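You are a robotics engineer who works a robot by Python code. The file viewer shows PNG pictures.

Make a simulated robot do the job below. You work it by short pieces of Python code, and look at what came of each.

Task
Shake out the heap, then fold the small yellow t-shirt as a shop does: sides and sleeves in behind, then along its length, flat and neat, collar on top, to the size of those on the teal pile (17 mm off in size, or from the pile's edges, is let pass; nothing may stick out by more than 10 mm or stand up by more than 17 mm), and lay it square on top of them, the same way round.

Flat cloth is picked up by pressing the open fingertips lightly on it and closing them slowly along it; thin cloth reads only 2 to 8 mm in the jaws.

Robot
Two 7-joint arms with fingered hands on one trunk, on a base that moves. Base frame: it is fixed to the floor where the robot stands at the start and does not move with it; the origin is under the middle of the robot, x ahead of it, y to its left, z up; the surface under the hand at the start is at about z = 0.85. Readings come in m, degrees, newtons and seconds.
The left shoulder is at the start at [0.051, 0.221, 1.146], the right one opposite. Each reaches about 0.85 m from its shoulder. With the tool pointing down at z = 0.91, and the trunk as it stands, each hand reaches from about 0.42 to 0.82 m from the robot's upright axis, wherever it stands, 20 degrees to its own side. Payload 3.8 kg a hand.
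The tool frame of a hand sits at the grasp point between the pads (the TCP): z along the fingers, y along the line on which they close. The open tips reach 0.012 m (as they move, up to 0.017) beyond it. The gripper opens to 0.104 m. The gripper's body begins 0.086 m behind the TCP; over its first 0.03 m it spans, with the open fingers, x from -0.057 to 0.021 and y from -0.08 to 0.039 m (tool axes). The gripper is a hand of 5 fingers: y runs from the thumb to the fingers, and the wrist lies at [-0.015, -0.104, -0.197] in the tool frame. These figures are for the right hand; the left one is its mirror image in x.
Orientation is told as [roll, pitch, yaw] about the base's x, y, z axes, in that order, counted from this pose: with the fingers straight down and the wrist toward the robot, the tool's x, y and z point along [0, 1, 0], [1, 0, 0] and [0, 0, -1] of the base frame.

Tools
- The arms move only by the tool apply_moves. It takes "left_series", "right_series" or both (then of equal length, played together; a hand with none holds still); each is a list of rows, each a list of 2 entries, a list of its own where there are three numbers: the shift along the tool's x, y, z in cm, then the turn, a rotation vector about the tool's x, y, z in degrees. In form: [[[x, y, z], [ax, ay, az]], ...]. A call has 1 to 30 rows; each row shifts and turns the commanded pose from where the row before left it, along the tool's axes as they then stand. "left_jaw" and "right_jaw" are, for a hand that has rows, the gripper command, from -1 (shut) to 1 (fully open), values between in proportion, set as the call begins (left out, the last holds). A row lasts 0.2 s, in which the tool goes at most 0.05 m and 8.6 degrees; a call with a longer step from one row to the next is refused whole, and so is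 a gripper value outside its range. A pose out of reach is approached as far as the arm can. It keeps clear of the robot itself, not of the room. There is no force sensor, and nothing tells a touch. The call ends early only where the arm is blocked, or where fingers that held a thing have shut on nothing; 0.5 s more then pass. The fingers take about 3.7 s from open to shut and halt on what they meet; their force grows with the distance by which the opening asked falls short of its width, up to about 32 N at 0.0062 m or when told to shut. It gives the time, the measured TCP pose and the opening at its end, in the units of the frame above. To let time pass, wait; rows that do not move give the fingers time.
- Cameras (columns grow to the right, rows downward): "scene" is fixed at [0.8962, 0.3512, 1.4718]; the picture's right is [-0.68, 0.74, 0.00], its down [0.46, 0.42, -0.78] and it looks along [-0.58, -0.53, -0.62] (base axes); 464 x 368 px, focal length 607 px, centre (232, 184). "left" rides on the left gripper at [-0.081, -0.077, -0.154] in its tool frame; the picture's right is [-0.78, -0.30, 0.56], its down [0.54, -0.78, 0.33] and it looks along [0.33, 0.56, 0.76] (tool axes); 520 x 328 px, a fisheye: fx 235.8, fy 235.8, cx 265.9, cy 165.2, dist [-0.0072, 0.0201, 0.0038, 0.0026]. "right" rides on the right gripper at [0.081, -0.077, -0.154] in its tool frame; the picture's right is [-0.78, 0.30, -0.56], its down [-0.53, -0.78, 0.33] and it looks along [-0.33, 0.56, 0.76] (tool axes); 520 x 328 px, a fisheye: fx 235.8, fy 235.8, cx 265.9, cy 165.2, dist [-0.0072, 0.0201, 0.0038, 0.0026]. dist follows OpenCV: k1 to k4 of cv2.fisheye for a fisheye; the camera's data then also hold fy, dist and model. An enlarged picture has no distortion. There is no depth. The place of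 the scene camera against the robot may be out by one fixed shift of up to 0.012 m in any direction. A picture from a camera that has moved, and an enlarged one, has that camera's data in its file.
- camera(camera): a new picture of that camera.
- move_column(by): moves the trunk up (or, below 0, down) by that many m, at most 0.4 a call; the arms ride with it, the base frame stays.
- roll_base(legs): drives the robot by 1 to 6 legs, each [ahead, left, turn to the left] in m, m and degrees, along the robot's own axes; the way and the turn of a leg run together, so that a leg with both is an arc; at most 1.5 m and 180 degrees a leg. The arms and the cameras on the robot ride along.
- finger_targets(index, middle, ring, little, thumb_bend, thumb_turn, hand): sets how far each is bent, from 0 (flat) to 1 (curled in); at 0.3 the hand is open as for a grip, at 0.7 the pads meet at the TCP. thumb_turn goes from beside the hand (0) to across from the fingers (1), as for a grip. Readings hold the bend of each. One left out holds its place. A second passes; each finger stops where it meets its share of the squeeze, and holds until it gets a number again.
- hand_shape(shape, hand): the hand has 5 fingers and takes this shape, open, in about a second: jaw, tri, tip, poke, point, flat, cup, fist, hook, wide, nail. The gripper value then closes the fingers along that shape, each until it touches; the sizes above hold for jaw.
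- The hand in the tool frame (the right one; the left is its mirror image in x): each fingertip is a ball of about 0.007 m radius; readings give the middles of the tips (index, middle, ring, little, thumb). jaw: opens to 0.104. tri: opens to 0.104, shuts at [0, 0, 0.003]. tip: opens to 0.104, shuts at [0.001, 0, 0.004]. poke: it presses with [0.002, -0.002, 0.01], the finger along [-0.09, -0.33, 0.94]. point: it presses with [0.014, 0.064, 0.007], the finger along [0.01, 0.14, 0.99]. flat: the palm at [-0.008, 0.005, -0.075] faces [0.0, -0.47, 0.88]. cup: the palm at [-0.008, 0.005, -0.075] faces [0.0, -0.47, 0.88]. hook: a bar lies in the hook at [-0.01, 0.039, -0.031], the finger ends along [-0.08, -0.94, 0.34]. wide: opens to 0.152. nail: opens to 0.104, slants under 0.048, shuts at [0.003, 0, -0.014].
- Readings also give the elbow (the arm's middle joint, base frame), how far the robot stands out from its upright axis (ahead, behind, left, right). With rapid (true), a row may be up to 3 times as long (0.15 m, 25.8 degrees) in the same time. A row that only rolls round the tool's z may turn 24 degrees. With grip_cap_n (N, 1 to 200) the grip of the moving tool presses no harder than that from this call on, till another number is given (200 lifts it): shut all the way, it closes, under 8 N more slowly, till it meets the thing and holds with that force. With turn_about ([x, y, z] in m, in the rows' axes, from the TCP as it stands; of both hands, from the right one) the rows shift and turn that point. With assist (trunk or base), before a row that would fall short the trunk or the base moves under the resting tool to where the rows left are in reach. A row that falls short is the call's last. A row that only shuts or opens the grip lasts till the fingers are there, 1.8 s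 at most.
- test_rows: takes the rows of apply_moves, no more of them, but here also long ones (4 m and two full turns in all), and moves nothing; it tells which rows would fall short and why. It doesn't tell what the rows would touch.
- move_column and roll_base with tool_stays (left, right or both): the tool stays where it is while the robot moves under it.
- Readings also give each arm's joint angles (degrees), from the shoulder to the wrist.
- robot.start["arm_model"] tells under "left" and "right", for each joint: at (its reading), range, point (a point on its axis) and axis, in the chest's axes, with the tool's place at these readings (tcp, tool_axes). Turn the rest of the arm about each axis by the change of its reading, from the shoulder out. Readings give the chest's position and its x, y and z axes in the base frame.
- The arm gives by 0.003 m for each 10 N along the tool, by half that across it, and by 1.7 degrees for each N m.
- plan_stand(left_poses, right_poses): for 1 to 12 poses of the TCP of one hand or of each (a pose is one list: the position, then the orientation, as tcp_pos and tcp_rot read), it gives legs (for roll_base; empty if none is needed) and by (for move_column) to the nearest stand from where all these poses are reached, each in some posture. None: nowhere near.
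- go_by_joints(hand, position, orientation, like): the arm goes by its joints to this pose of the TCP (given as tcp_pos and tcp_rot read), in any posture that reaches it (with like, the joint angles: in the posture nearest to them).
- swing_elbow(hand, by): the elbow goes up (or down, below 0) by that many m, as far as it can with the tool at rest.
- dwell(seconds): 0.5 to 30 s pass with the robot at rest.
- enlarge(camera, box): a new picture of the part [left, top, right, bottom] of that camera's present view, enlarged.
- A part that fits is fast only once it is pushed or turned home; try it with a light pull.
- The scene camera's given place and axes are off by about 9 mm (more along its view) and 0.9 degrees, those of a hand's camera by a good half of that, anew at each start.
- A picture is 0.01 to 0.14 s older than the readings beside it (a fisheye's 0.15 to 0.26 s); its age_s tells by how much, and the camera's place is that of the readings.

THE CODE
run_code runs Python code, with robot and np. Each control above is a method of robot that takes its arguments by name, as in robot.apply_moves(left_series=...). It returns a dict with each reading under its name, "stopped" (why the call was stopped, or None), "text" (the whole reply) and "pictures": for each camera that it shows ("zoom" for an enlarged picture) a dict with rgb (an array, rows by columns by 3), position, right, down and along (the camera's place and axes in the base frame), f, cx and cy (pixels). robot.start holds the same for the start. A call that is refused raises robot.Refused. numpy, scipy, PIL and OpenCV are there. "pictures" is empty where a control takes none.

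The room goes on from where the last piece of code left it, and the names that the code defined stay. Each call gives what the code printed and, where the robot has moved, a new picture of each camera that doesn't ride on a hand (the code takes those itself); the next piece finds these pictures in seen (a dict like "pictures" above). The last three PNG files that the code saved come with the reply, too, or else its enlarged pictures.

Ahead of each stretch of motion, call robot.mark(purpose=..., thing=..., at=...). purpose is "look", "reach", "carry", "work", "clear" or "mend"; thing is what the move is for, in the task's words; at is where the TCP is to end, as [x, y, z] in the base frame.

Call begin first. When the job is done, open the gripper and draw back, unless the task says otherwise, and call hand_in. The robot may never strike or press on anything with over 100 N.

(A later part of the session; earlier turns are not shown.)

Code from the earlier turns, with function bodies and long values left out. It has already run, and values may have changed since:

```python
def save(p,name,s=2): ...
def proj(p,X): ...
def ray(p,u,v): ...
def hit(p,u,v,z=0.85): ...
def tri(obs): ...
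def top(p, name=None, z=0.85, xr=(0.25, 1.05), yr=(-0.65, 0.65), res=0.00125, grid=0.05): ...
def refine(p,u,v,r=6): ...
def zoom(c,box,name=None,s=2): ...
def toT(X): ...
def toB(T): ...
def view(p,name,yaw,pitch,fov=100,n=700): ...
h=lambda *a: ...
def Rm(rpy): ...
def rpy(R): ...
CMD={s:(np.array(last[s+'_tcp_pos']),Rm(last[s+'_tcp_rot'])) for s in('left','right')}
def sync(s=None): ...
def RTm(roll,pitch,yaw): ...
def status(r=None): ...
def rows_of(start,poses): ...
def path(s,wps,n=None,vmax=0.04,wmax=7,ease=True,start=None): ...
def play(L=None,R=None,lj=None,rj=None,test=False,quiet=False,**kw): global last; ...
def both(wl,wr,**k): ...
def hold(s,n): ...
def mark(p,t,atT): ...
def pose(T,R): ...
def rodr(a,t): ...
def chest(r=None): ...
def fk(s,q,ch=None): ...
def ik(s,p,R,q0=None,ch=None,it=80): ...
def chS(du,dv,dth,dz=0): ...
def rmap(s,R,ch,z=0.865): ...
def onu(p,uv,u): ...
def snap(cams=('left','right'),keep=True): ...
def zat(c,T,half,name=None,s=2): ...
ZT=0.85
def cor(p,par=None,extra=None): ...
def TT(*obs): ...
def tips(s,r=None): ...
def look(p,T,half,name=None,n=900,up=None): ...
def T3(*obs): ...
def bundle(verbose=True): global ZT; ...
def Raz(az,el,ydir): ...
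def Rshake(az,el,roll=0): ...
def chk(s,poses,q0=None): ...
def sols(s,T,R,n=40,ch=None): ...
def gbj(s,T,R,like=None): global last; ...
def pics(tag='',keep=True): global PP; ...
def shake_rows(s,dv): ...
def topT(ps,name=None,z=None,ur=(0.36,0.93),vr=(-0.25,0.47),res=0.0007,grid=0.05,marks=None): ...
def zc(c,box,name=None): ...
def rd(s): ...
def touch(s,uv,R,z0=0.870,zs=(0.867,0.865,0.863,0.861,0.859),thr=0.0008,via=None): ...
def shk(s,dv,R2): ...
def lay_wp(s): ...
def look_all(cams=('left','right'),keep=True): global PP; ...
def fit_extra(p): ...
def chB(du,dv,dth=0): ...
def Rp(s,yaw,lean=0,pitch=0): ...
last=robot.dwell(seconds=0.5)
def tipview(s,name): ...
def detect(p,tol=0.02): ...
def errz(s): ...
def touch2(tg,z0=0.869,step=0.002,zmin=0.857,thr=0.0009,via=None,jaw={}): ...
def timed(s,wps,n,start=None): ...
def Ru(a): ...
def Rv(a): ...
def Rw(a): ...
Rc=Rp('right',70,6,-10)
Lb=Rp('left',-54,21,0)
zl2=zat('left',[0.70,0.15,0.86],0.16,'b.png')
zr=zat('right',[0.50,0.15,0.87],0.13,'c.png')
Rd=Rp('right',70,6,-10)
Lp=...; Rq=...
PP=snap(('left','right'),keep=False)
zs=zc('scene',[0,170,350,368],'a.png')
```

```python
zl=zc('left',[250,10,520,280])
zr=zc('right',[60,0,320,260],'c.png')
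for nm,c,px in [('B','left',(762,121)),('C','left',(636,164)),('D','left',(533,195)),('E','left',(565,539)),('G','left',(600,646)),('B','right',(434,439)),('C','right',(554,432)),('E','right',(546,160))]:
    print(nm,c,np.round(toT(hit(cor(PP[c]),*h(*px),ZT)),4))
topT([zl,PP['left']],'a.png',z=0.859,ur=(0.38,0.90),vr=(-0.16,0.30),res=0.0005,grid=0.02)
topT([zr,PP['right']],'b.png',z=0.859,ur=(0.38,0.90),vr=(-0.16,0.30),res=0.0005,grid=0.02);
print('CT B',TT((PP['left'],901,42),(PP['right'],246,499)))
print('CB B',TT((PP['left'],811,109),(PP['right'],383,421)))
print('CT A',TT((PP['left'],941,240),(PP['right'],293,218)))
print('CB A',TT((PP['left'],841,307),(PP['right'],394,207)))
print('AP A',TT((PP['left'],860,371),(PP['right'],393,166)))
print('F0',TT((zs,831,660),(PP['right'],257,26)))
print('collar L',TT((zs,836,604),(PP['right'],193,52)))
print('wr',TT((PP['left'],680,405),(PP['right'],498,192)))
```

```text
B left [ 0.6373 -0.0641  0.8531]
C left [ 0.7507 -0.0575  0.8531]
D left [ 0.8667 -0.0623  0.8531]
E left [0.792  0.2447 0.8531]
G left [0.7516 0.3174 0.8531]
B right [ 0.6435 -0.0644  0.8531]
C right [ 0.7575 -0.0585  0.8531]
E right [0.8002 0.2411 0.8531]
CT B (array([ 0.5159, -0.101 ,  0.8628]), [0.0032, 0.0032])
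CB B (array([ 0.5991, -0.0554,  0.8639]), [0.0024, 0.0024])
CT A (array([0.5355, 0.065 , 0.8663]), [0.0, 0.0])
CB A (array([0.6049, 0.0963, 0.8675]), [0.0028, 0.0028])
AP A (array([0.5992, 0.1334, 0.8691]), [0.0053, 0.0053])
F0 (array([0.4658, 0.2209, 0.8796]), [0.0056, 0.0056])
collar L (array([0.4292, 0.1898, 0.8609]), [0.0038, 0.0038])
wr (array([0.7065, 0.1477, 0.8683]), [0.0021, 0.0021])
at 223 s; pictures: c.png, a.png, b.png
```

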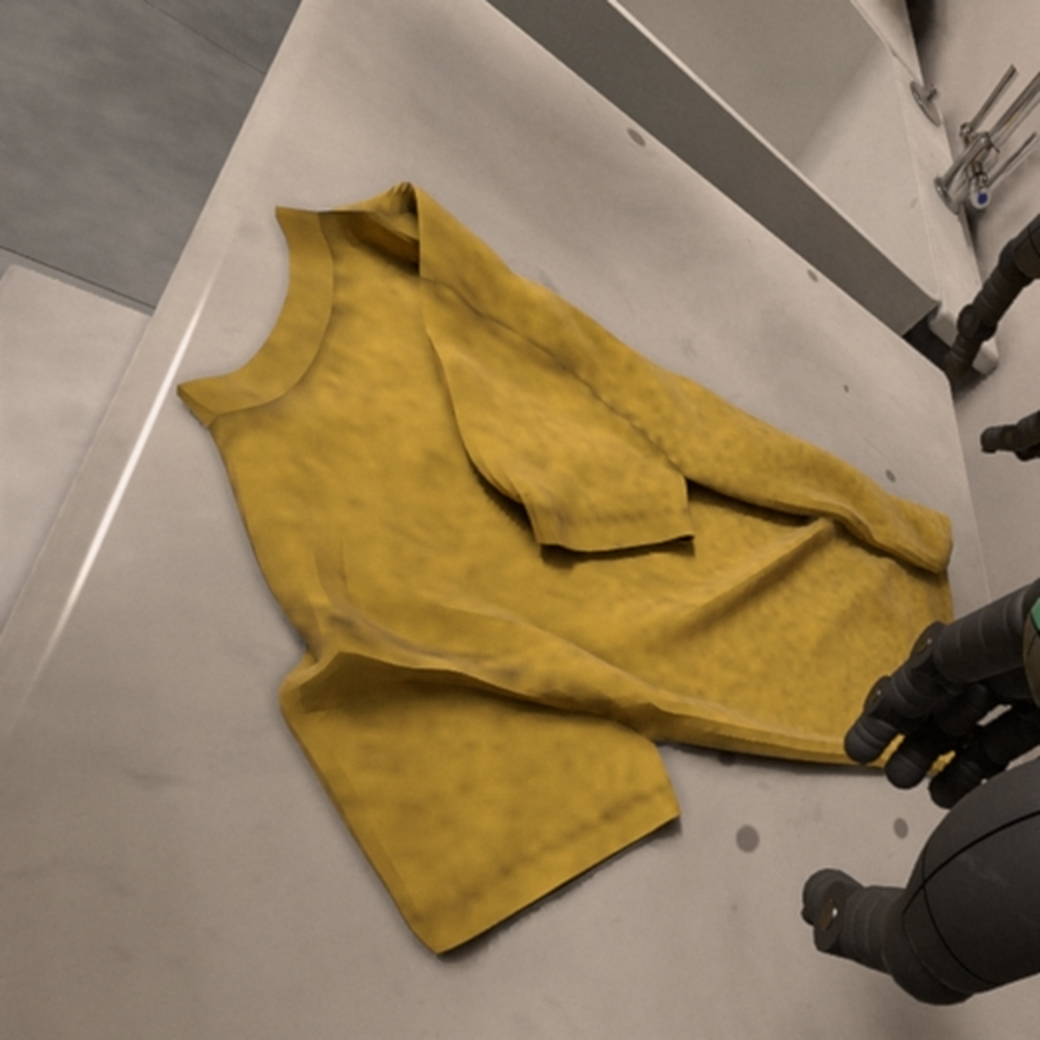

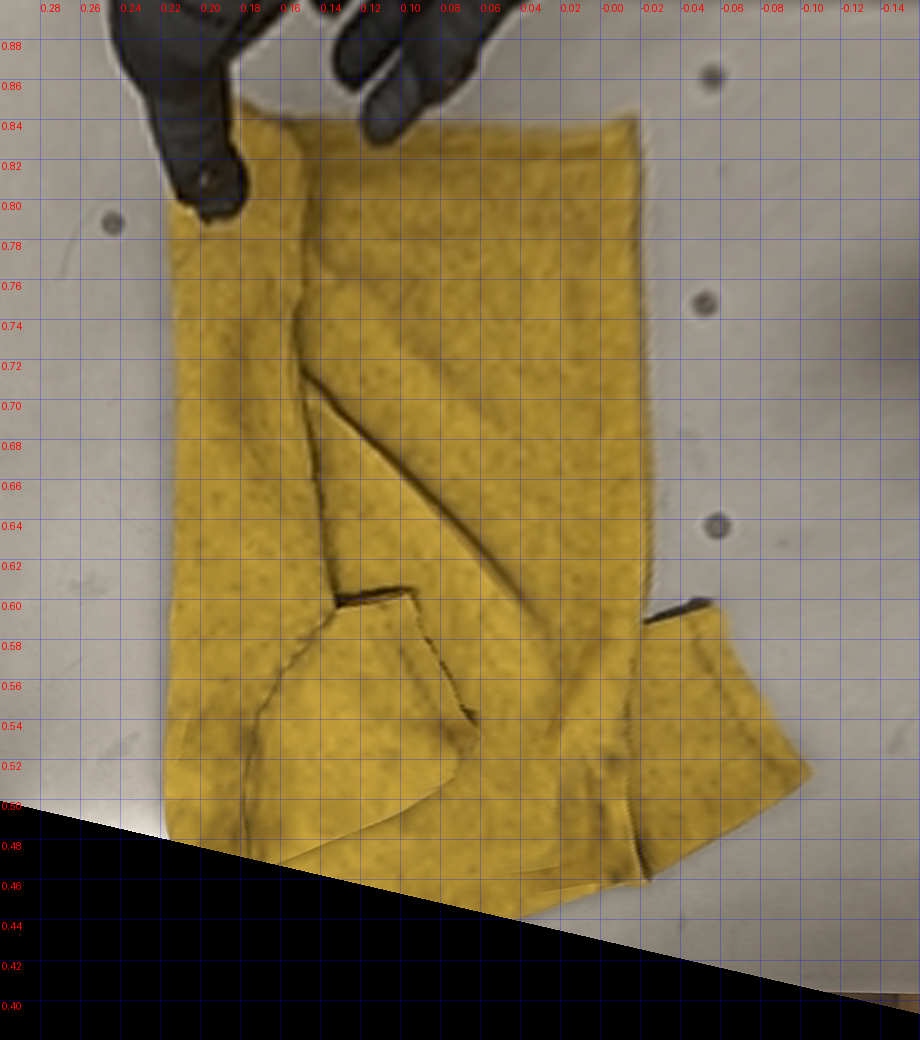

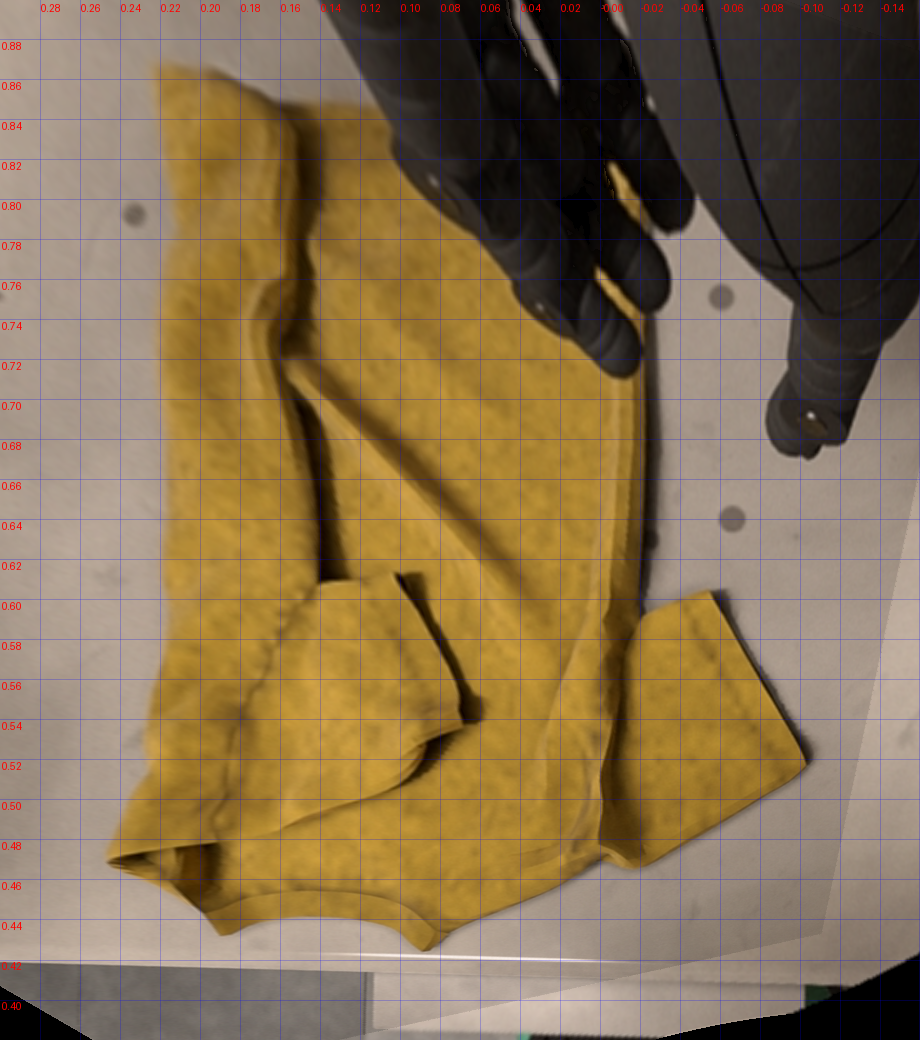

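```python
def hand_pts(s,p,R):
    m=1 if s=='right' else -1
    P_=[((0,0,-0.005),0.012),((-0.04,0.03,-0.02),0.012),((0.01,0.05,-0.05),0.014),((-0.015,0.05,-0.05),0.014),((-0.045,0.04,-0.06),0.014),
        ((0.005,0.02,-0.09),0.022),((-0.04,0.02,-0.09),0.022),((0,-0.04,-0.06),0.02),((-0.015,-0.025,-0.125),0.036),((-0.015,-0.065,-0.16),0.042),((-0.015,-0.104,-0.197),0.05),
        ((0.081,-0.077,-0.16),0.025),((0.04,-0.085,-0.175),0.012)]
    return [(p+R@np.array([m*a[0],a[1],a[2]]),r) for a,r in P_]
def arm_pts(s,p,R,q):
    q,e=ik(s,p,R,q); el=np.array(fk(s,q)[2][3]); m=1 if s=='right' else -1
    w=p+R@np.array([m*-0.015,-0.104,-0.197])
    return hand_pts(s,p,R)+[(el+(w-el)*t,0.042 if t>0 else 0.06) for t in np.linspace(0,0.85,7)],q,e,el
def clear2(Lp,Rq,verbose=True):
    ql=np.array(last['left_joint angles']); qr=np.array(last['right_joint angles']); out=[]; n=max(len(Lp),len(Rq))
    for i in range(n):
        a,ql,e1,el=arm_pts('left',*Lp[min(i,len(Lp)-1)],ql); b,qr,e2,er=arm_pts('right',*Rq[min(i,len(Rq)-1)],qr)
        d=min((np.linalg.norm(x-y)-r1-r2,j,k) for j,(x,r1) in enumerate(a) for k,(y,r2) in enumerate(b))
        out.append((round(d[0],3),d[1],d[2],i,round(e1,3),round(e2,3),round(toT(er)[1],2)))
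    if verbose: print('min gap',min(out),'worst ik',max(o[4] for o in out),max(o[5] for o in out),'r elbow min v',min(o[6] for o in out),'q',np.round(ql),np.round(qr))
    return out
LC=Rp('left',-92,4,1); RH=Rp('right',72,23,-2)
gl=[0.519,-0.083]; gr=[0.81,-0.009]
Lp,Rq=both([([0.58,0.11,0.98],Rp('left',-75,4,0)),([0.525,-0.05,0.93],LC),([*gl,0.89],LC)],[([0.74,-0.05,0.965],Rp('right',68,16,-2)),([0.80,-0.015,0.915],RH),([*gr,0.89],RH)],vmax=0.035)
clear2(Lp,Rq); play(L=Lp,R=Rq,test=True)
LC2=Rp('left',-90,4,-12); RH2=Rp('right',78,25,4)
L2=timed('left',[([*gl,0.865],LC),([0.519,-0.06,0.925],LC),([0.52,0.046,0.97],LC),([0.52,0.12,0.935],LC2),([0.52,0.152,0.887],LC2)],15,start=Lp[-1])
R2=timed('right',[([*gr,0.865],RH),([0.811,0.005,0.89],RH),([0.812,0.046,0.905],RH),([0.812,0.075,0.895],RH2),([0.812,0.087,0.879],RH2)],15,start=Rq[-1])
clear2(Lp+L2,Rq+R2); play(L=Lp+L2,R=Rq+R2,test=True);
```

```text
min gap (np.float64(0.024), 6, 11, 10, np.float64(0.0), np.float64(0.0), np.float64(-0.24)) worst ik 0.0 0.0 r elbow min v -0.36 q [ 76.   2. -74.  80.  74. -65. -21.] [ 87.  25. -82.  48. 102. -46. -66.]
every row is in reach
left fingertips at the last pose, as now bent (base frame): [[0.484, -0.2, 0.886], [0.5, -0.204, 0.887], [0.516, -0.208, 0.892], [0.53, -0.212, 0.905], [0.5, -0.153, 0.888]]
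right fingertips at the last pose, as now bent (base frame): [[0.803, -0.132, 0.884], [0.817, -0.14, 0.891], [0.828, -0.147, 0.9], [0.838, -0.15, 0.918], [0.784, -0.178, 0.885]]
min gap (np.float64(0.023), 6, 17, 20, np.float64(0.0), np.float64(0.0), np.float64(-0.19)) worst ik 0.0 0.0 r elbow min v -0.36 q [ 56.  47. -56. 111.  93. -59. -44.] [ 89.   7. -85.  34.  99. -48. -68.]
every row is in reach
left fingertips at the last pose, as now bent (base frame): [[0.529, 0.03, 0.887], [0.545, 0.027, 0.889], [0.562, 0.024, 0.894], [0.576, 0.023, 0.907], [0.543, 0.076, 0.878]]
right fingertips at the last pose, as now bent (base frame): [[0.82, -0.038, 0.87], [0.835, -0.044, 0.877], [0.847, -0.048, 0.888], [0.857, -0.049, 0.905], [0.806, -0.085, 0.877]]
at 223 s; pictures: scene
```

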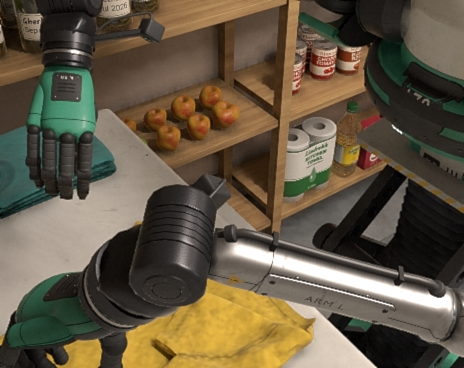

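```python
LC=Rp('left',-92,9,1); RH=Rp('right',70,22,-2)
Lp,Rq=both([([0.57,0.12,0.98],Rp('left',-75,6,0)),([0.522,-0.045,0.93],LC),([*gl,0.888],LC)],[([0.745,-0.05,0.965],Rp('right',67,16,-2)),([0.802,-0.015,0.915],RH),([*gr,0.888],RH)],vmax=0.035)
clear2(Lp,Rq)
mark('reach','right side of the yellow t-shirt (cuff corner and hem edge)',[*gr,0.865])
play(L=Lp,R=Rq,lj=-0.2,rj=-0.2)
print(np.round(toT(tips('left')),4)); print(np.round(toT(tips('right')),4))
zl=zat('left',[0.52,-0.08,0.865],0.07,'a.png')
zr=zat('right',[0.81,-0.01,0.865],0.07,'b.png')
```

```text
min gap (np.float64(0.04), 6, 11, 10, np.float64(0.0), np.float64(0.0), np.float64(-0.23)) worst ik 0.0 0.0 r elbow min v -0.36 q [ 76.   3. -75.  85.  68. -63. -19.] [ 88.  25. -82.  48. 101. -46. -63.]
left T [ 0.5187 -0.0837  0.8886] rotT [  9.1   1.  -91.9] err [-0.3 -0.7  0.6] w 0.0398 q [75.9, 3.0, -75.7, 84.6, 68.3, -63.1, -18.5] elb [0.4  0.33 1.04]
right T [ 0.8105 -0.0071  0.8864] rotT [-21.9  -2.1  70. ] err [ 0.5  1.9 -1.6] w 0.0403 q [87.2, 24.0, -81.5, 47.7, 100.5, -46.2, -62.8] elb [ 0.4  -0.19  1.1 ]
t 226.8 stopped None
[[ 0.5125 -0.1115  0.8834]
 [ 0.5295 -0.1117  0.8857]
 [ 0.5454 -0.1145  0.8923]
 [ 0.5583 -0.1153  0.9071]
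 [ 0.5202 -0.0548  0.8862]]
[[ 0.8162  0.0206  0.8817]
 [ 0.8313  0.0151  0.8871]
 [ 0.8424  0.0103  0.898 ]
 [ 0.853   0.0081  0.9139]
 [ 0.8013 -0.0344  0.8826]]
at 227 s; pictures: scene, a.png, b.png
```

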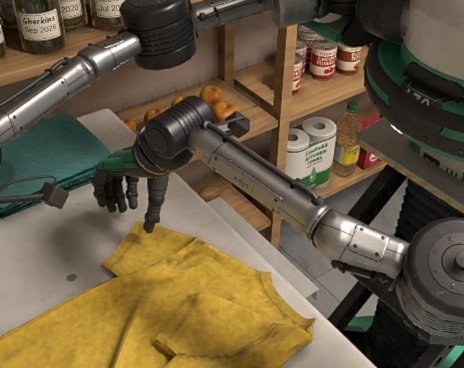

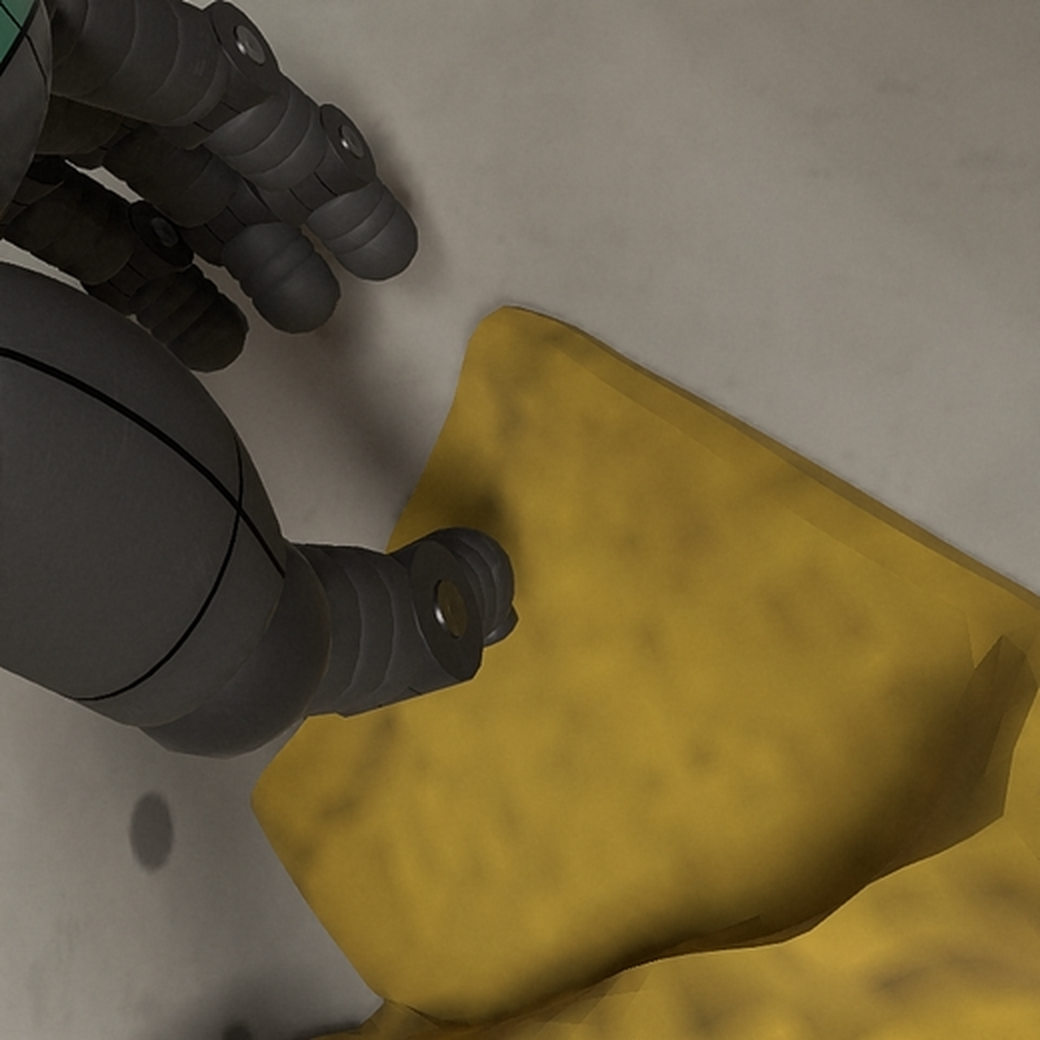

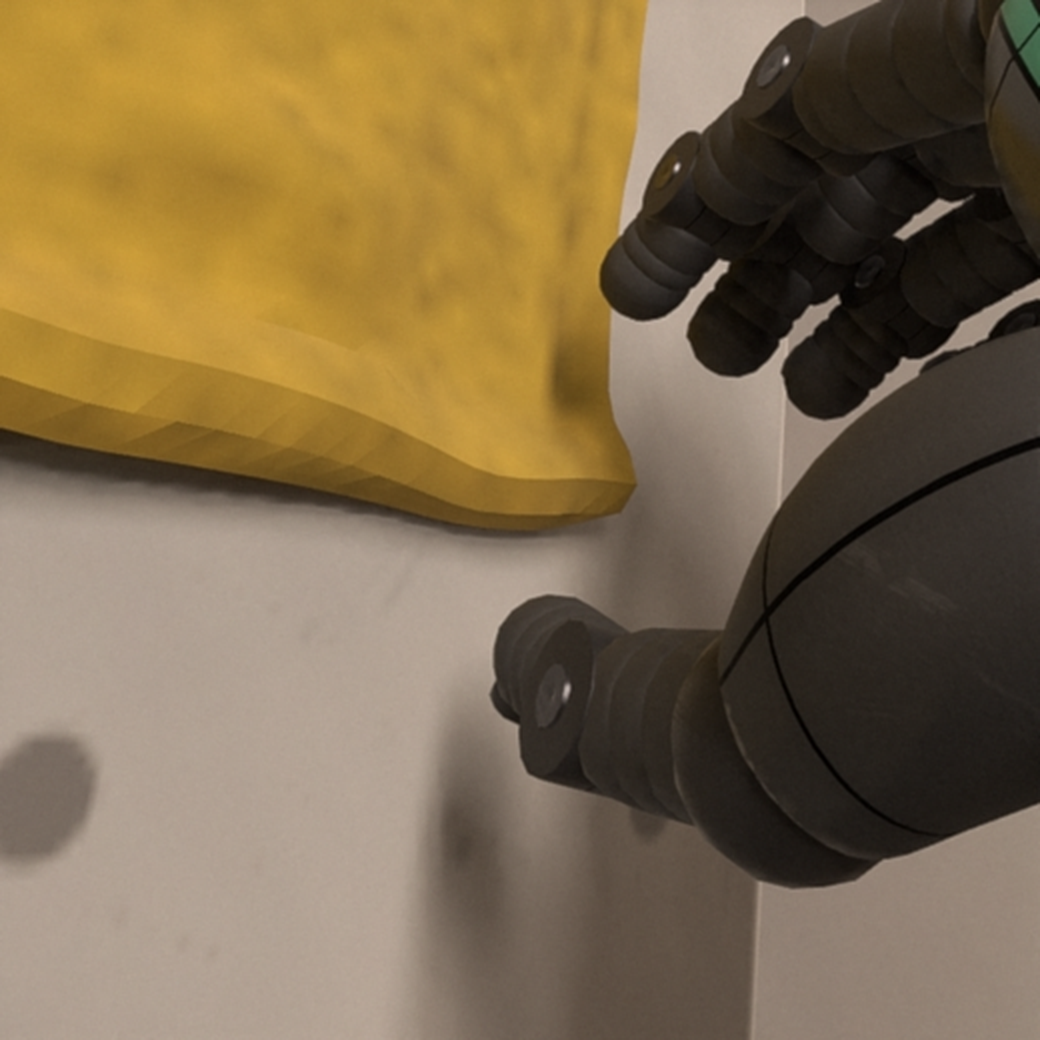

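```python
for px in [(500,308),(1000,575),(253,795),(152,831)]:
    print('L',px,[np.round(toT(hit(cor(zl),*h(*px),z)),3) for z in (0.853,0.858,0.863)])
for px in [(635,487),(500,528),(300,490),(610,350),(40,797)]:
    print('R',px,[np.round(toT(hit(cor(zr),*h(*px),z)),3) for z in (0.853,0.858,0.863)])
```

```text
L (500, 308) [array([ 0.515, -0.104,  0.853]), array([ 0.512, -0.101,  0.858]), array([ 0.509, -0.098,  0.863])]
L (1000, 575) [array([ 0.465, -0.029,  0.853]), array([ 0.464, -0.028,  0.858]), array([ 0.462, -0.027,  0.863])]
L (253, 795) [array([ 0.606, -0.057,  0.853]), array([ 0.6  , -0.055,  0.858]), array([ 0.595, -0.054,  0.863])]
L (152, 831) [array([ 0.636, -0.062,  0.853]), array([ 0.63 , -0.06 ,  0.858]), array([ 0.623, -0.058,  0.863])]
R (635, 487) [array([ 0.856, -0.004,  0.853]), array([ 0.849, -0.005,  0.858]), array([ 0.842, -0.006,  0.863])]
R (500, 528) [array([ 0.821, -0.015,  0.853]), array([ 0.816, -0.016,  0.858]), array([ 0.81 , -0.017,  0.863])]
R (300, 490) [array([ 0.781, -0.015,  0.853]), array([ 0.777, -0.016,  0.858]), array([ 0.773, -0.016,  0.863])]
R (610, 350) [array([0.845, 0.019, 0.853]), array([0.839, 0.017, 0.858]), array([0.833, 0.015, 0.863])]
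R (40, 797) [array([ 0.753, -0.051,  0.853]), array([ 0.75 , -0.051,  0.858]), array([ 0.747, -0.05 ,  0.863])]
at 227 s; pictures: none, as the robot has not moved
```

```python
gl=[0.516,-0.086]; gr=[0.807,-0.010]
def down2(tg,z0=0.868,step=0.002,zmin=0.858,thr=0.0009):
    n=max(len(path(s,[([*tg[s][0],z0],tg[s][1])],vmax=0.01)) for s in tg)
    e0={s:errz(s) for s in tg}
    play(**{s[0].upper():path(s,[([*tg[s][0],z0],tg[s][1])],n=n) for s in tg},quiet=True)
    e0={s:min(errz(s),0.0005) for s in tg}; f0={s:np.array(last[s+'_fingertips']) for s in tg}; z={s:z0 for s in tg}; act=set(s for s in tg if errz(s)<0.0016)
    for s in tg: print(s,rd(s))
    while act:
        for s in act: z[s]-=step
        play(**{s[0].upper():[(toB([*tg[s][0],z[s]]),tg[s][1])] for s in act},quiet=True)
        for s in list(act):
            print(s,rd(s))
            if errz(s)-e0[s]>thr or np.abs(np.array(last[s+'_fingertips'])-f0[s]).max()>0.0016 or z[s]<=zmin: act.discard(s)
    return z
zz=down2({'left':(gl,LC),'right':(gr,RH)},z0=0.868); print(zz)
zl=zat('left',[0.52,-0.08,0.86],0.06,'a.png')
zr=zat('right',[0.81,-0.01,0.86],0.06,'b.png')
```

```text
left z 0.8680 err [ 0.2 -0.3  0. ] rot [ 0.   0.1 -0.2] tipsz [3.8 4.2 0.2 3. ] tipsy [ 28.1  27.7  29.8 -28.9]
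right z 0.8680 err [ 0.   1.5 -1.4] rot [-0.1  0.1  0. ] tipsz [ 3.8  4.7 -0.9  2.8] tipsy [ 27.8  28.   27.7 -28.9]
left z 0.8660 err [-0.2 -1.1  1. ] rot [ 0.   0.1 -0.2] tipsz [3.8 4.2 0.2 3. ] tipsy [ 28.1  27.7  29.8 -28.9]
right z 0.8660 err [ 0.2  1.4 -0.7] rot [-0.1  0.1  0. ] tipsz [ 3.8  4.7 -0.9  2.8] tipsy [ 27.8  28.   27.7 -28.9]
right z 0.8640 err [0.4 1.8 0.9] rot [-0.2  0.1  0.1] tipsz [ 3.8  4.7 -0.9  2.8] tipsy [ 27.8  28.   27.7 -28.9]
{'left': 0.866, 'right': 0.864}
at 229 s; pictures: scene, a.png, b.png
```

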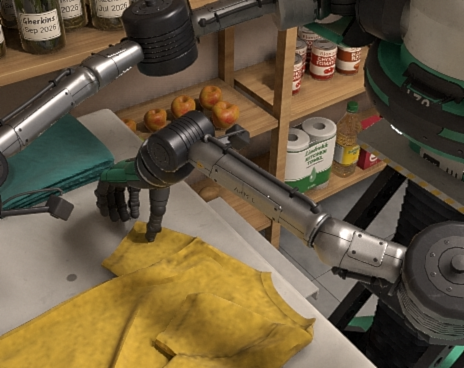

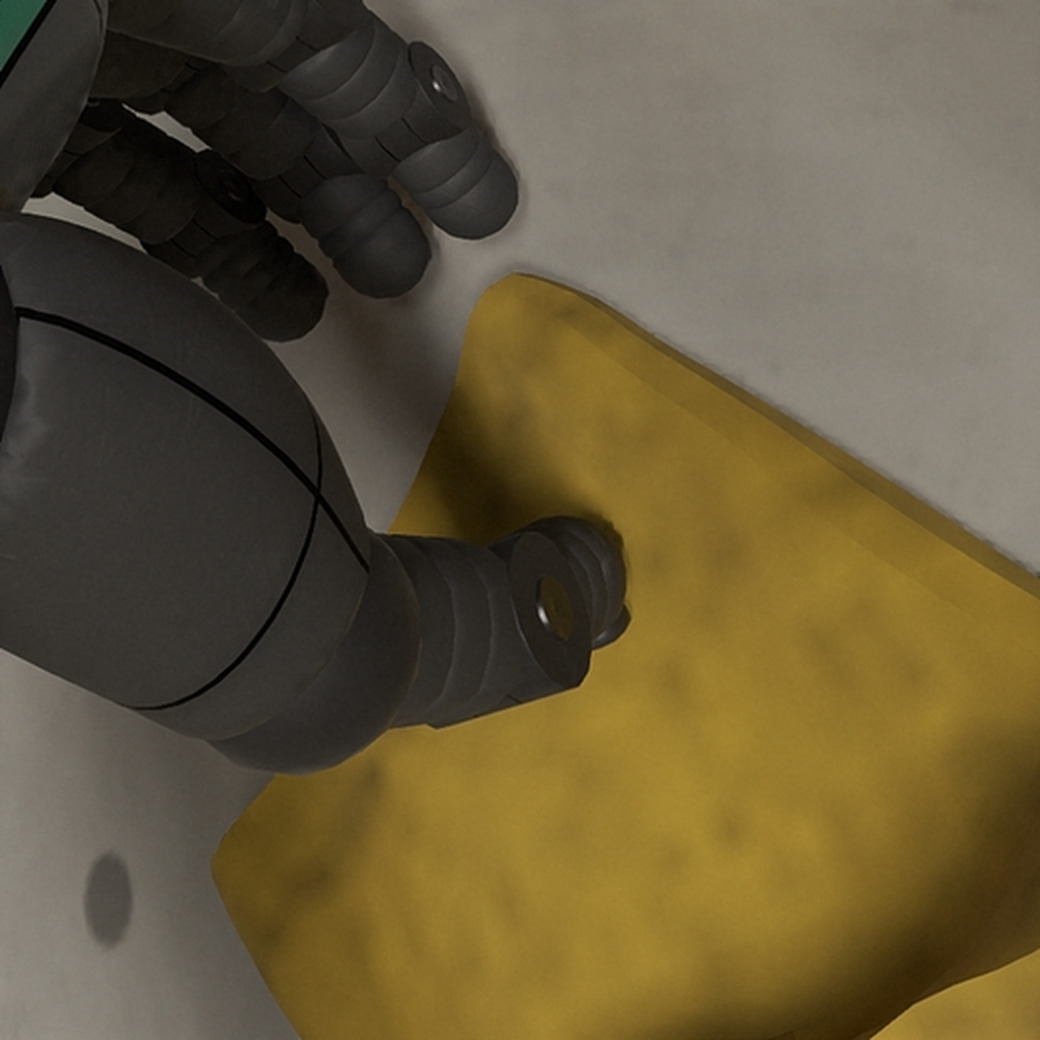

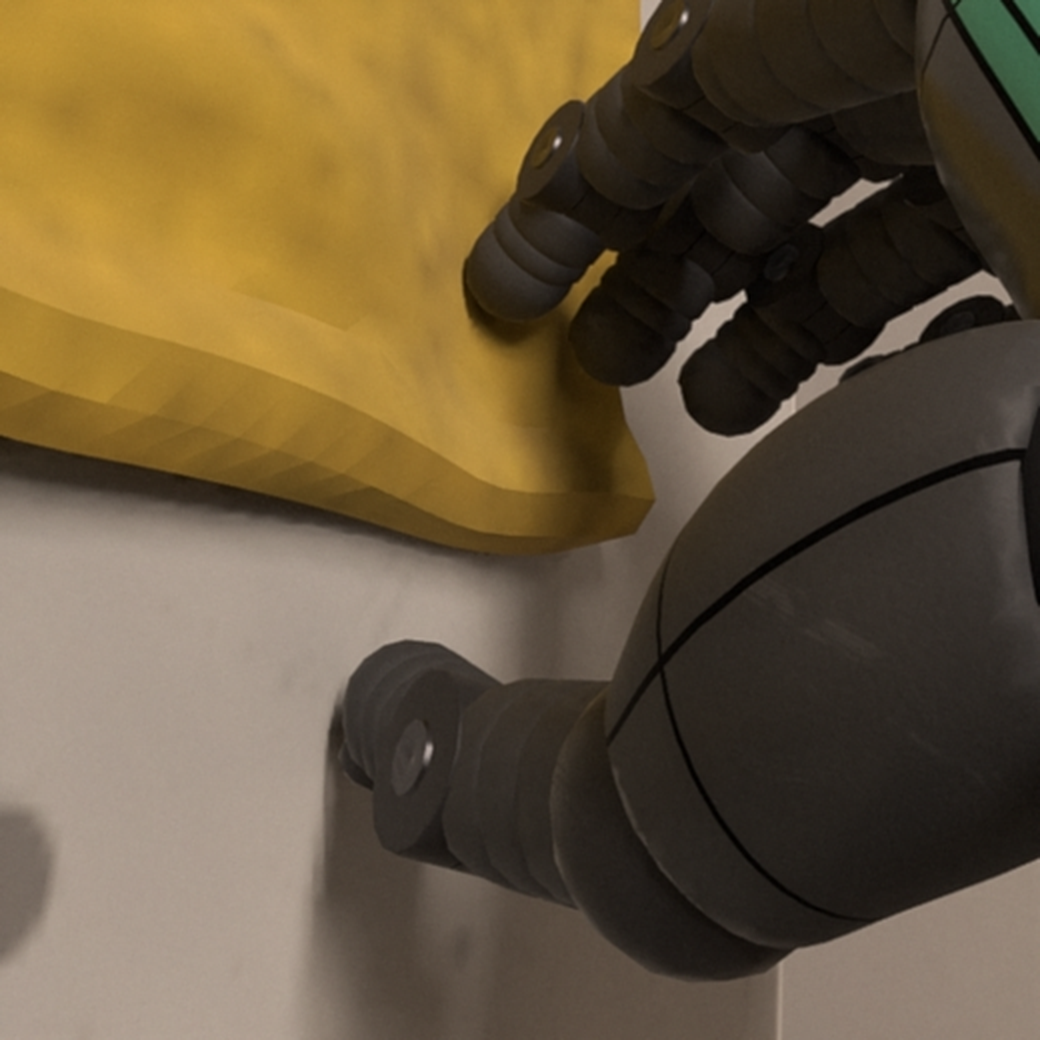

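```python
play(L=[(toB([*gl,0.865]),LC)],R=hold('right',1),lj=-1,rj=-1,quiet=True); print(rd('left')); print(rd('right'))
mark('work','right side of the yellow t-shirt (fold it in)',[0.81,0.085,0.879])
Lp,Rq=both([([0.516,-0.083,0.885],LC),([0.516,-0.062,0.922],LC)],[([0.807,-0.007,0.876],RH),([0.808,0.004,0.892],RH)],vmax=0.015)
play(L=Lp,R=Rq)
zl=zat('left',[0.52,-0.03,0.88],0.11,'a.png')
zr=zat('right',[0.79,0.01,0.875],0.08,'b.png')
zs=zc('scene',[0,170,350,368],'c.png')
```

```text
z 0.8650 err [ 0.2 -0.3  0.5] rot [-0.1  0.2 -0.2] tipsz [ 3.5  4.2 -0.4  3. ] tipsy [ 20.8  21.8  22.6 -21.3]
z 0.8640 err [0.6 3.2 1.7] rot [-0.4 -0.   0.1] tipsz [5.3 4.  0.6 3.8] tipsy [ 21.3  20.7  21.2 -21.9]
left T [ 0.5162 -0.063   0.9223] rotT [  9.2   1.  -91.8] err [ 0.2 -1.   0.3] w 0.0 q [78.6, 6.7, -73.4, 90.3, 70.9, -66.5, -16.7] elb [0.41 0.35 1.06]
right T [0.8083 0.0053 0.8904] rotT [-21.9  -2.   70. ] err [ 0.3  1.3 -1.6] w 0.0 q [88.7, 23.9, -83.9, 49.6, 100.7, -45.3, -60.0] elb [ 0.41 -0.19  1.1 ]
t 231.7 stopped None
at 233 s; pictures: scene, a.png, b.png, c.png
```

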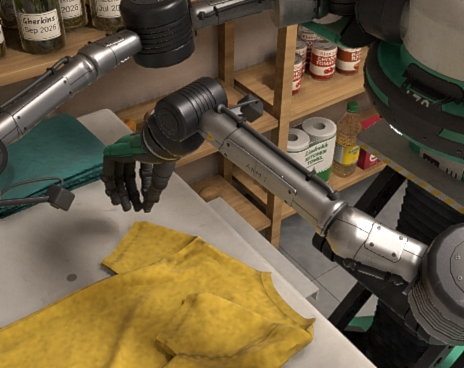

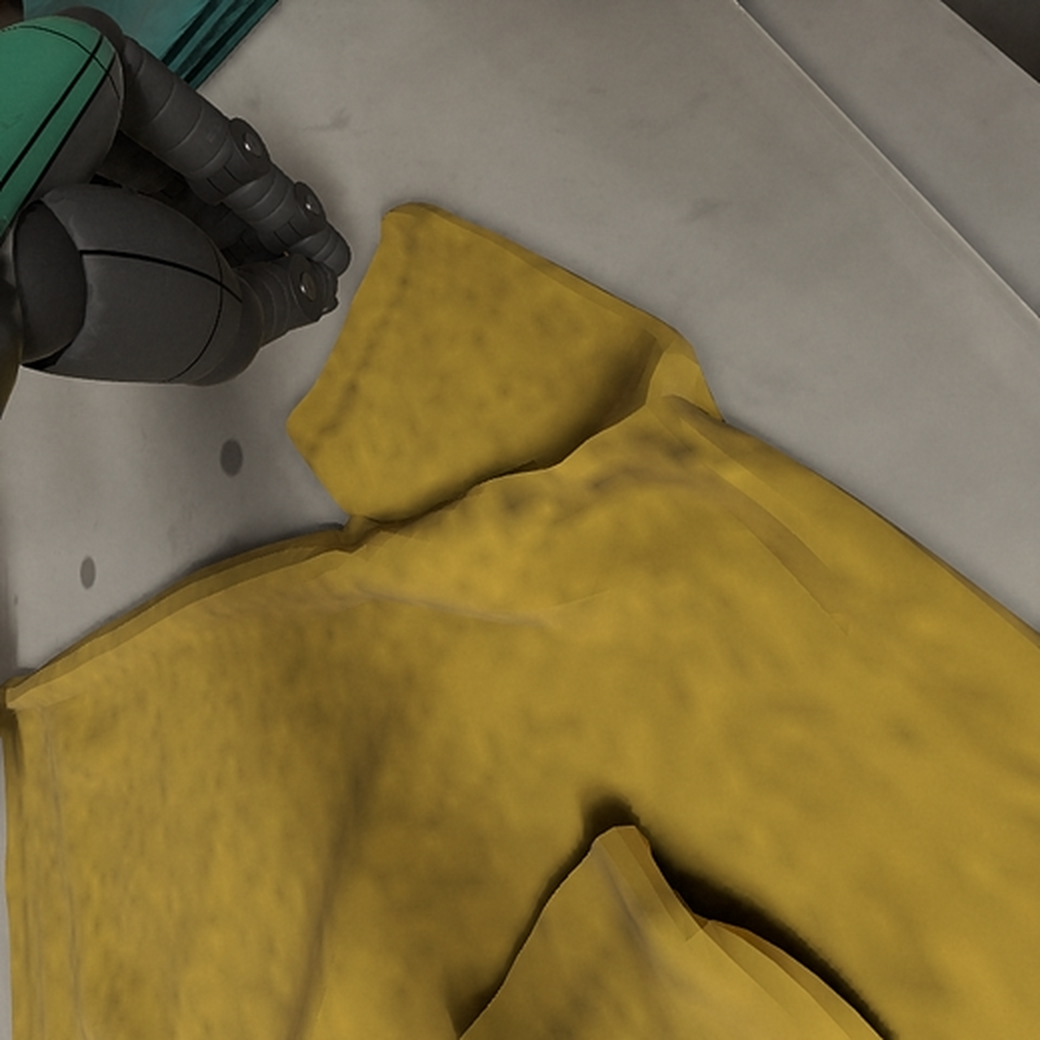

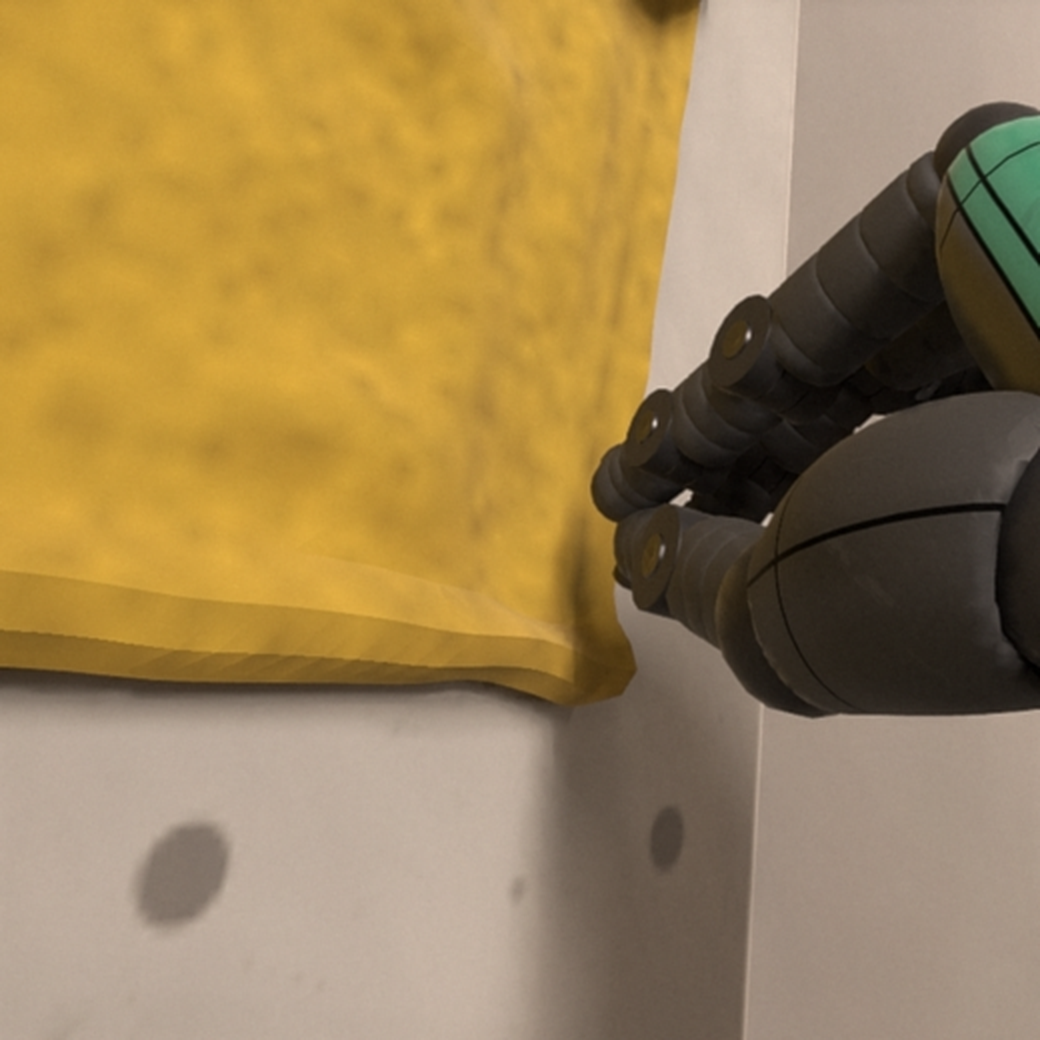

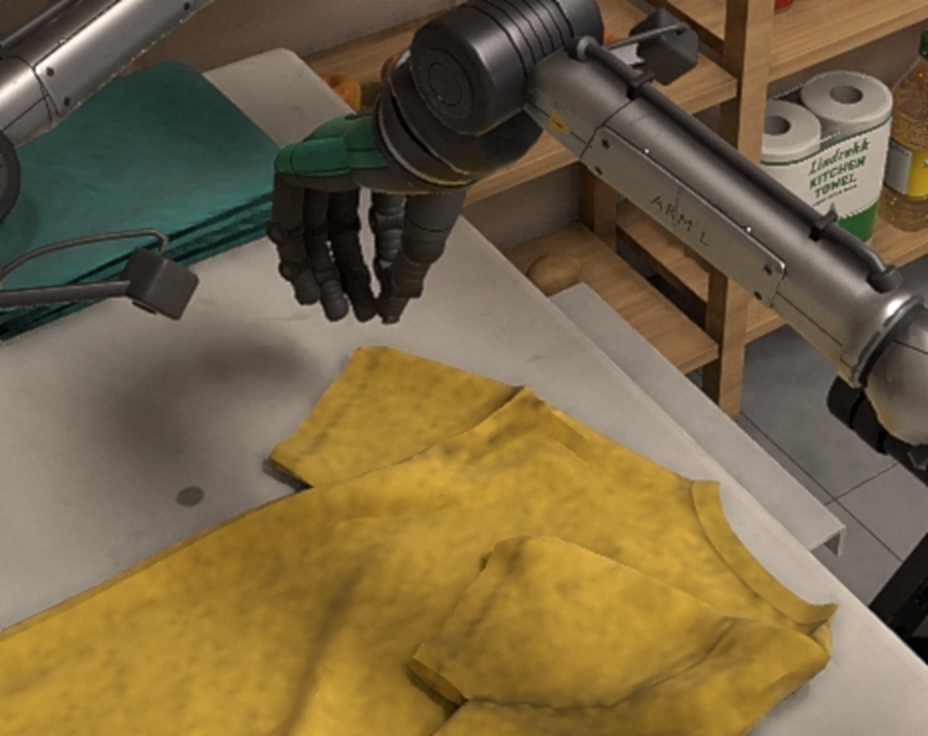

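```python
def shut(sides):
    for k in range(3):
        play(**{s[0].upper():hold(s,1) for s in sides},**{s[0]+'j':-1 for s in sides},quiet=True)
        w=[last[s+'_opening'] if s+'_opening' in last else None for s in sides]
        g=[np.linalg.norm(tips(s)[0]-tips(s)[4]) for s in sides]
        if max(g)<0.024: break
    for s in sides: print(s,rd(s))
print([k for k in last if 'left' in k])
print(np.round(toT(hit(cor(zl),*h(405,204),0.858)),3), np.round(toT(hit(cor(zr),*h(480,682),0.856)),3))
mark('mend','right side of the yellow t-shirt (cuff corner and hem edge)',[*gr,0.865])
gl=[0.516,-0.087]; gr=[0.807,-0.010]
Lp=timed('left',[([0.516,-0.078,0.905],LC),([*gl,0.888],LC),([*gl,0.876],LC),([*gl,0.865],LC)],11)
Rq=timed('right',[([0.808,-0.003,0.892],RH),([*gr,0.888],RH),([*gr,0.876],RH),([*gr,0.864],RH)],11)
play(L=Lp,R=Rq,lj=-0.2,rj=-0.2,quiet=True); print(rd('left')); print(rd('right'))
zl=zat('left',[0.52,-0.08,0.86],0.06,'a.png')
zr=zat('right',[0.81,-0.01,0.86],0.06,'b.png')
```

```text
['left_tcp_pos', 'left_tcp_rot', 'left_grip_width', 'left_shape', 'left_bend', 'left_fingertips', 'left_joint angles', 'left_elbow', "left joints allow a turn about the tool's z of", 'trunk travel left (down, up)']
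[ 0.513 -0.1    0.858] [ 0.801 -0.024  0.856]
z 0.8650 err [ 0.2 -0.8  0.1] rot [ 0.   0.2 -0.2] tipsz [3.2 3.2 0.5 2.8] tipsy [ 28.   28.1  29.1 -28.9]
z 0.8640 err [-0.2  2.   0.7] rot [-0.3  0.   0.1] tipsz [3.4 4.3 1.  2.7] tipsy [ 27.7  27.7  27.4 -29.1]
at 235 s; pictures: scene, a.png, b.png
```

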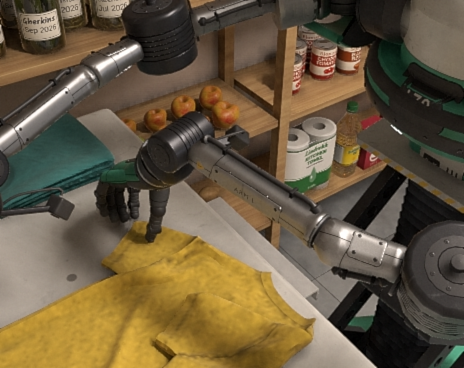

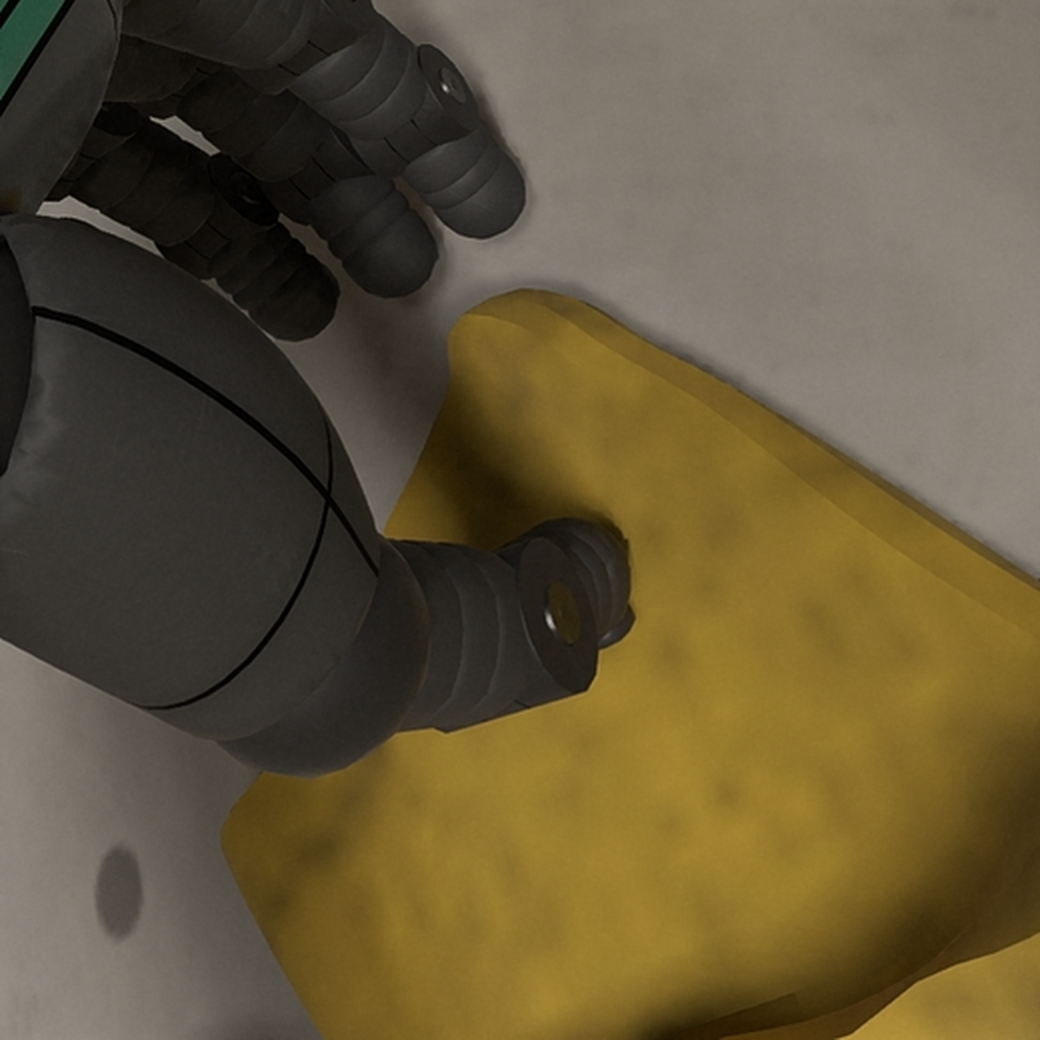

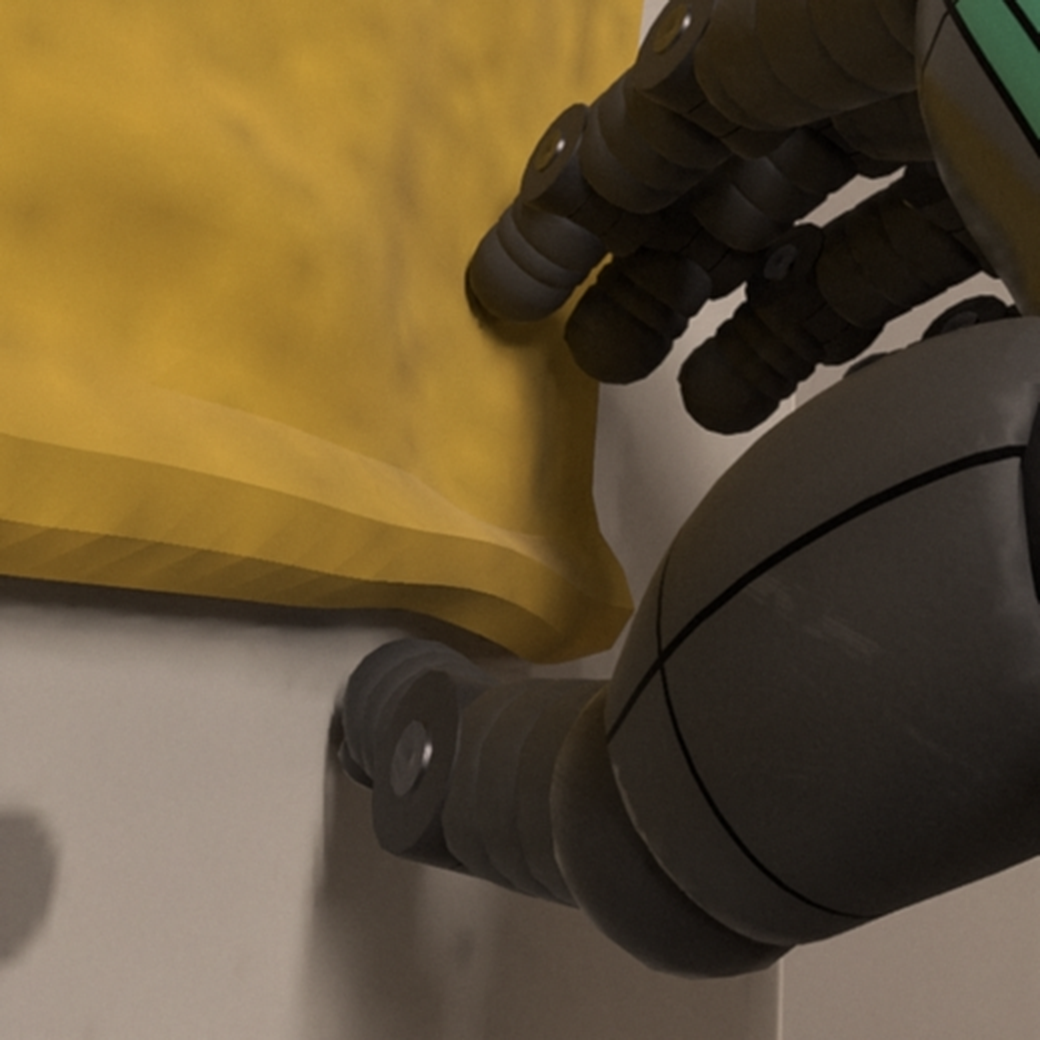

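```python
shut(['left','right'])
print(last['left_grip_width'],last['right_grip_width'])
zl=zat('left',[0.52,-0.08,0.865],0.05,'a.png')
zr=zat('right',[0.81,-0.01,0.865],0.05,'b.png')
```

```text
left z 0.8650 err [-0.8 -0.8  0.7] rot [ 0.   0.2 -0.2] tipsz [4.  3.1 0.2 2.8] tipsy [ 3.4 -1.  -0.5 -7.2]
right z 0.8640 err [0.2 2.1 2.5] rot [-0.3 -0.1  0.1] tipsz [4.4 5.2 0.7 5.1] tipsy [ 5.2  2.4  0.9 -7.4]
0.0 0.0
at 238 s; pictures: scene, a.png, b.png
```

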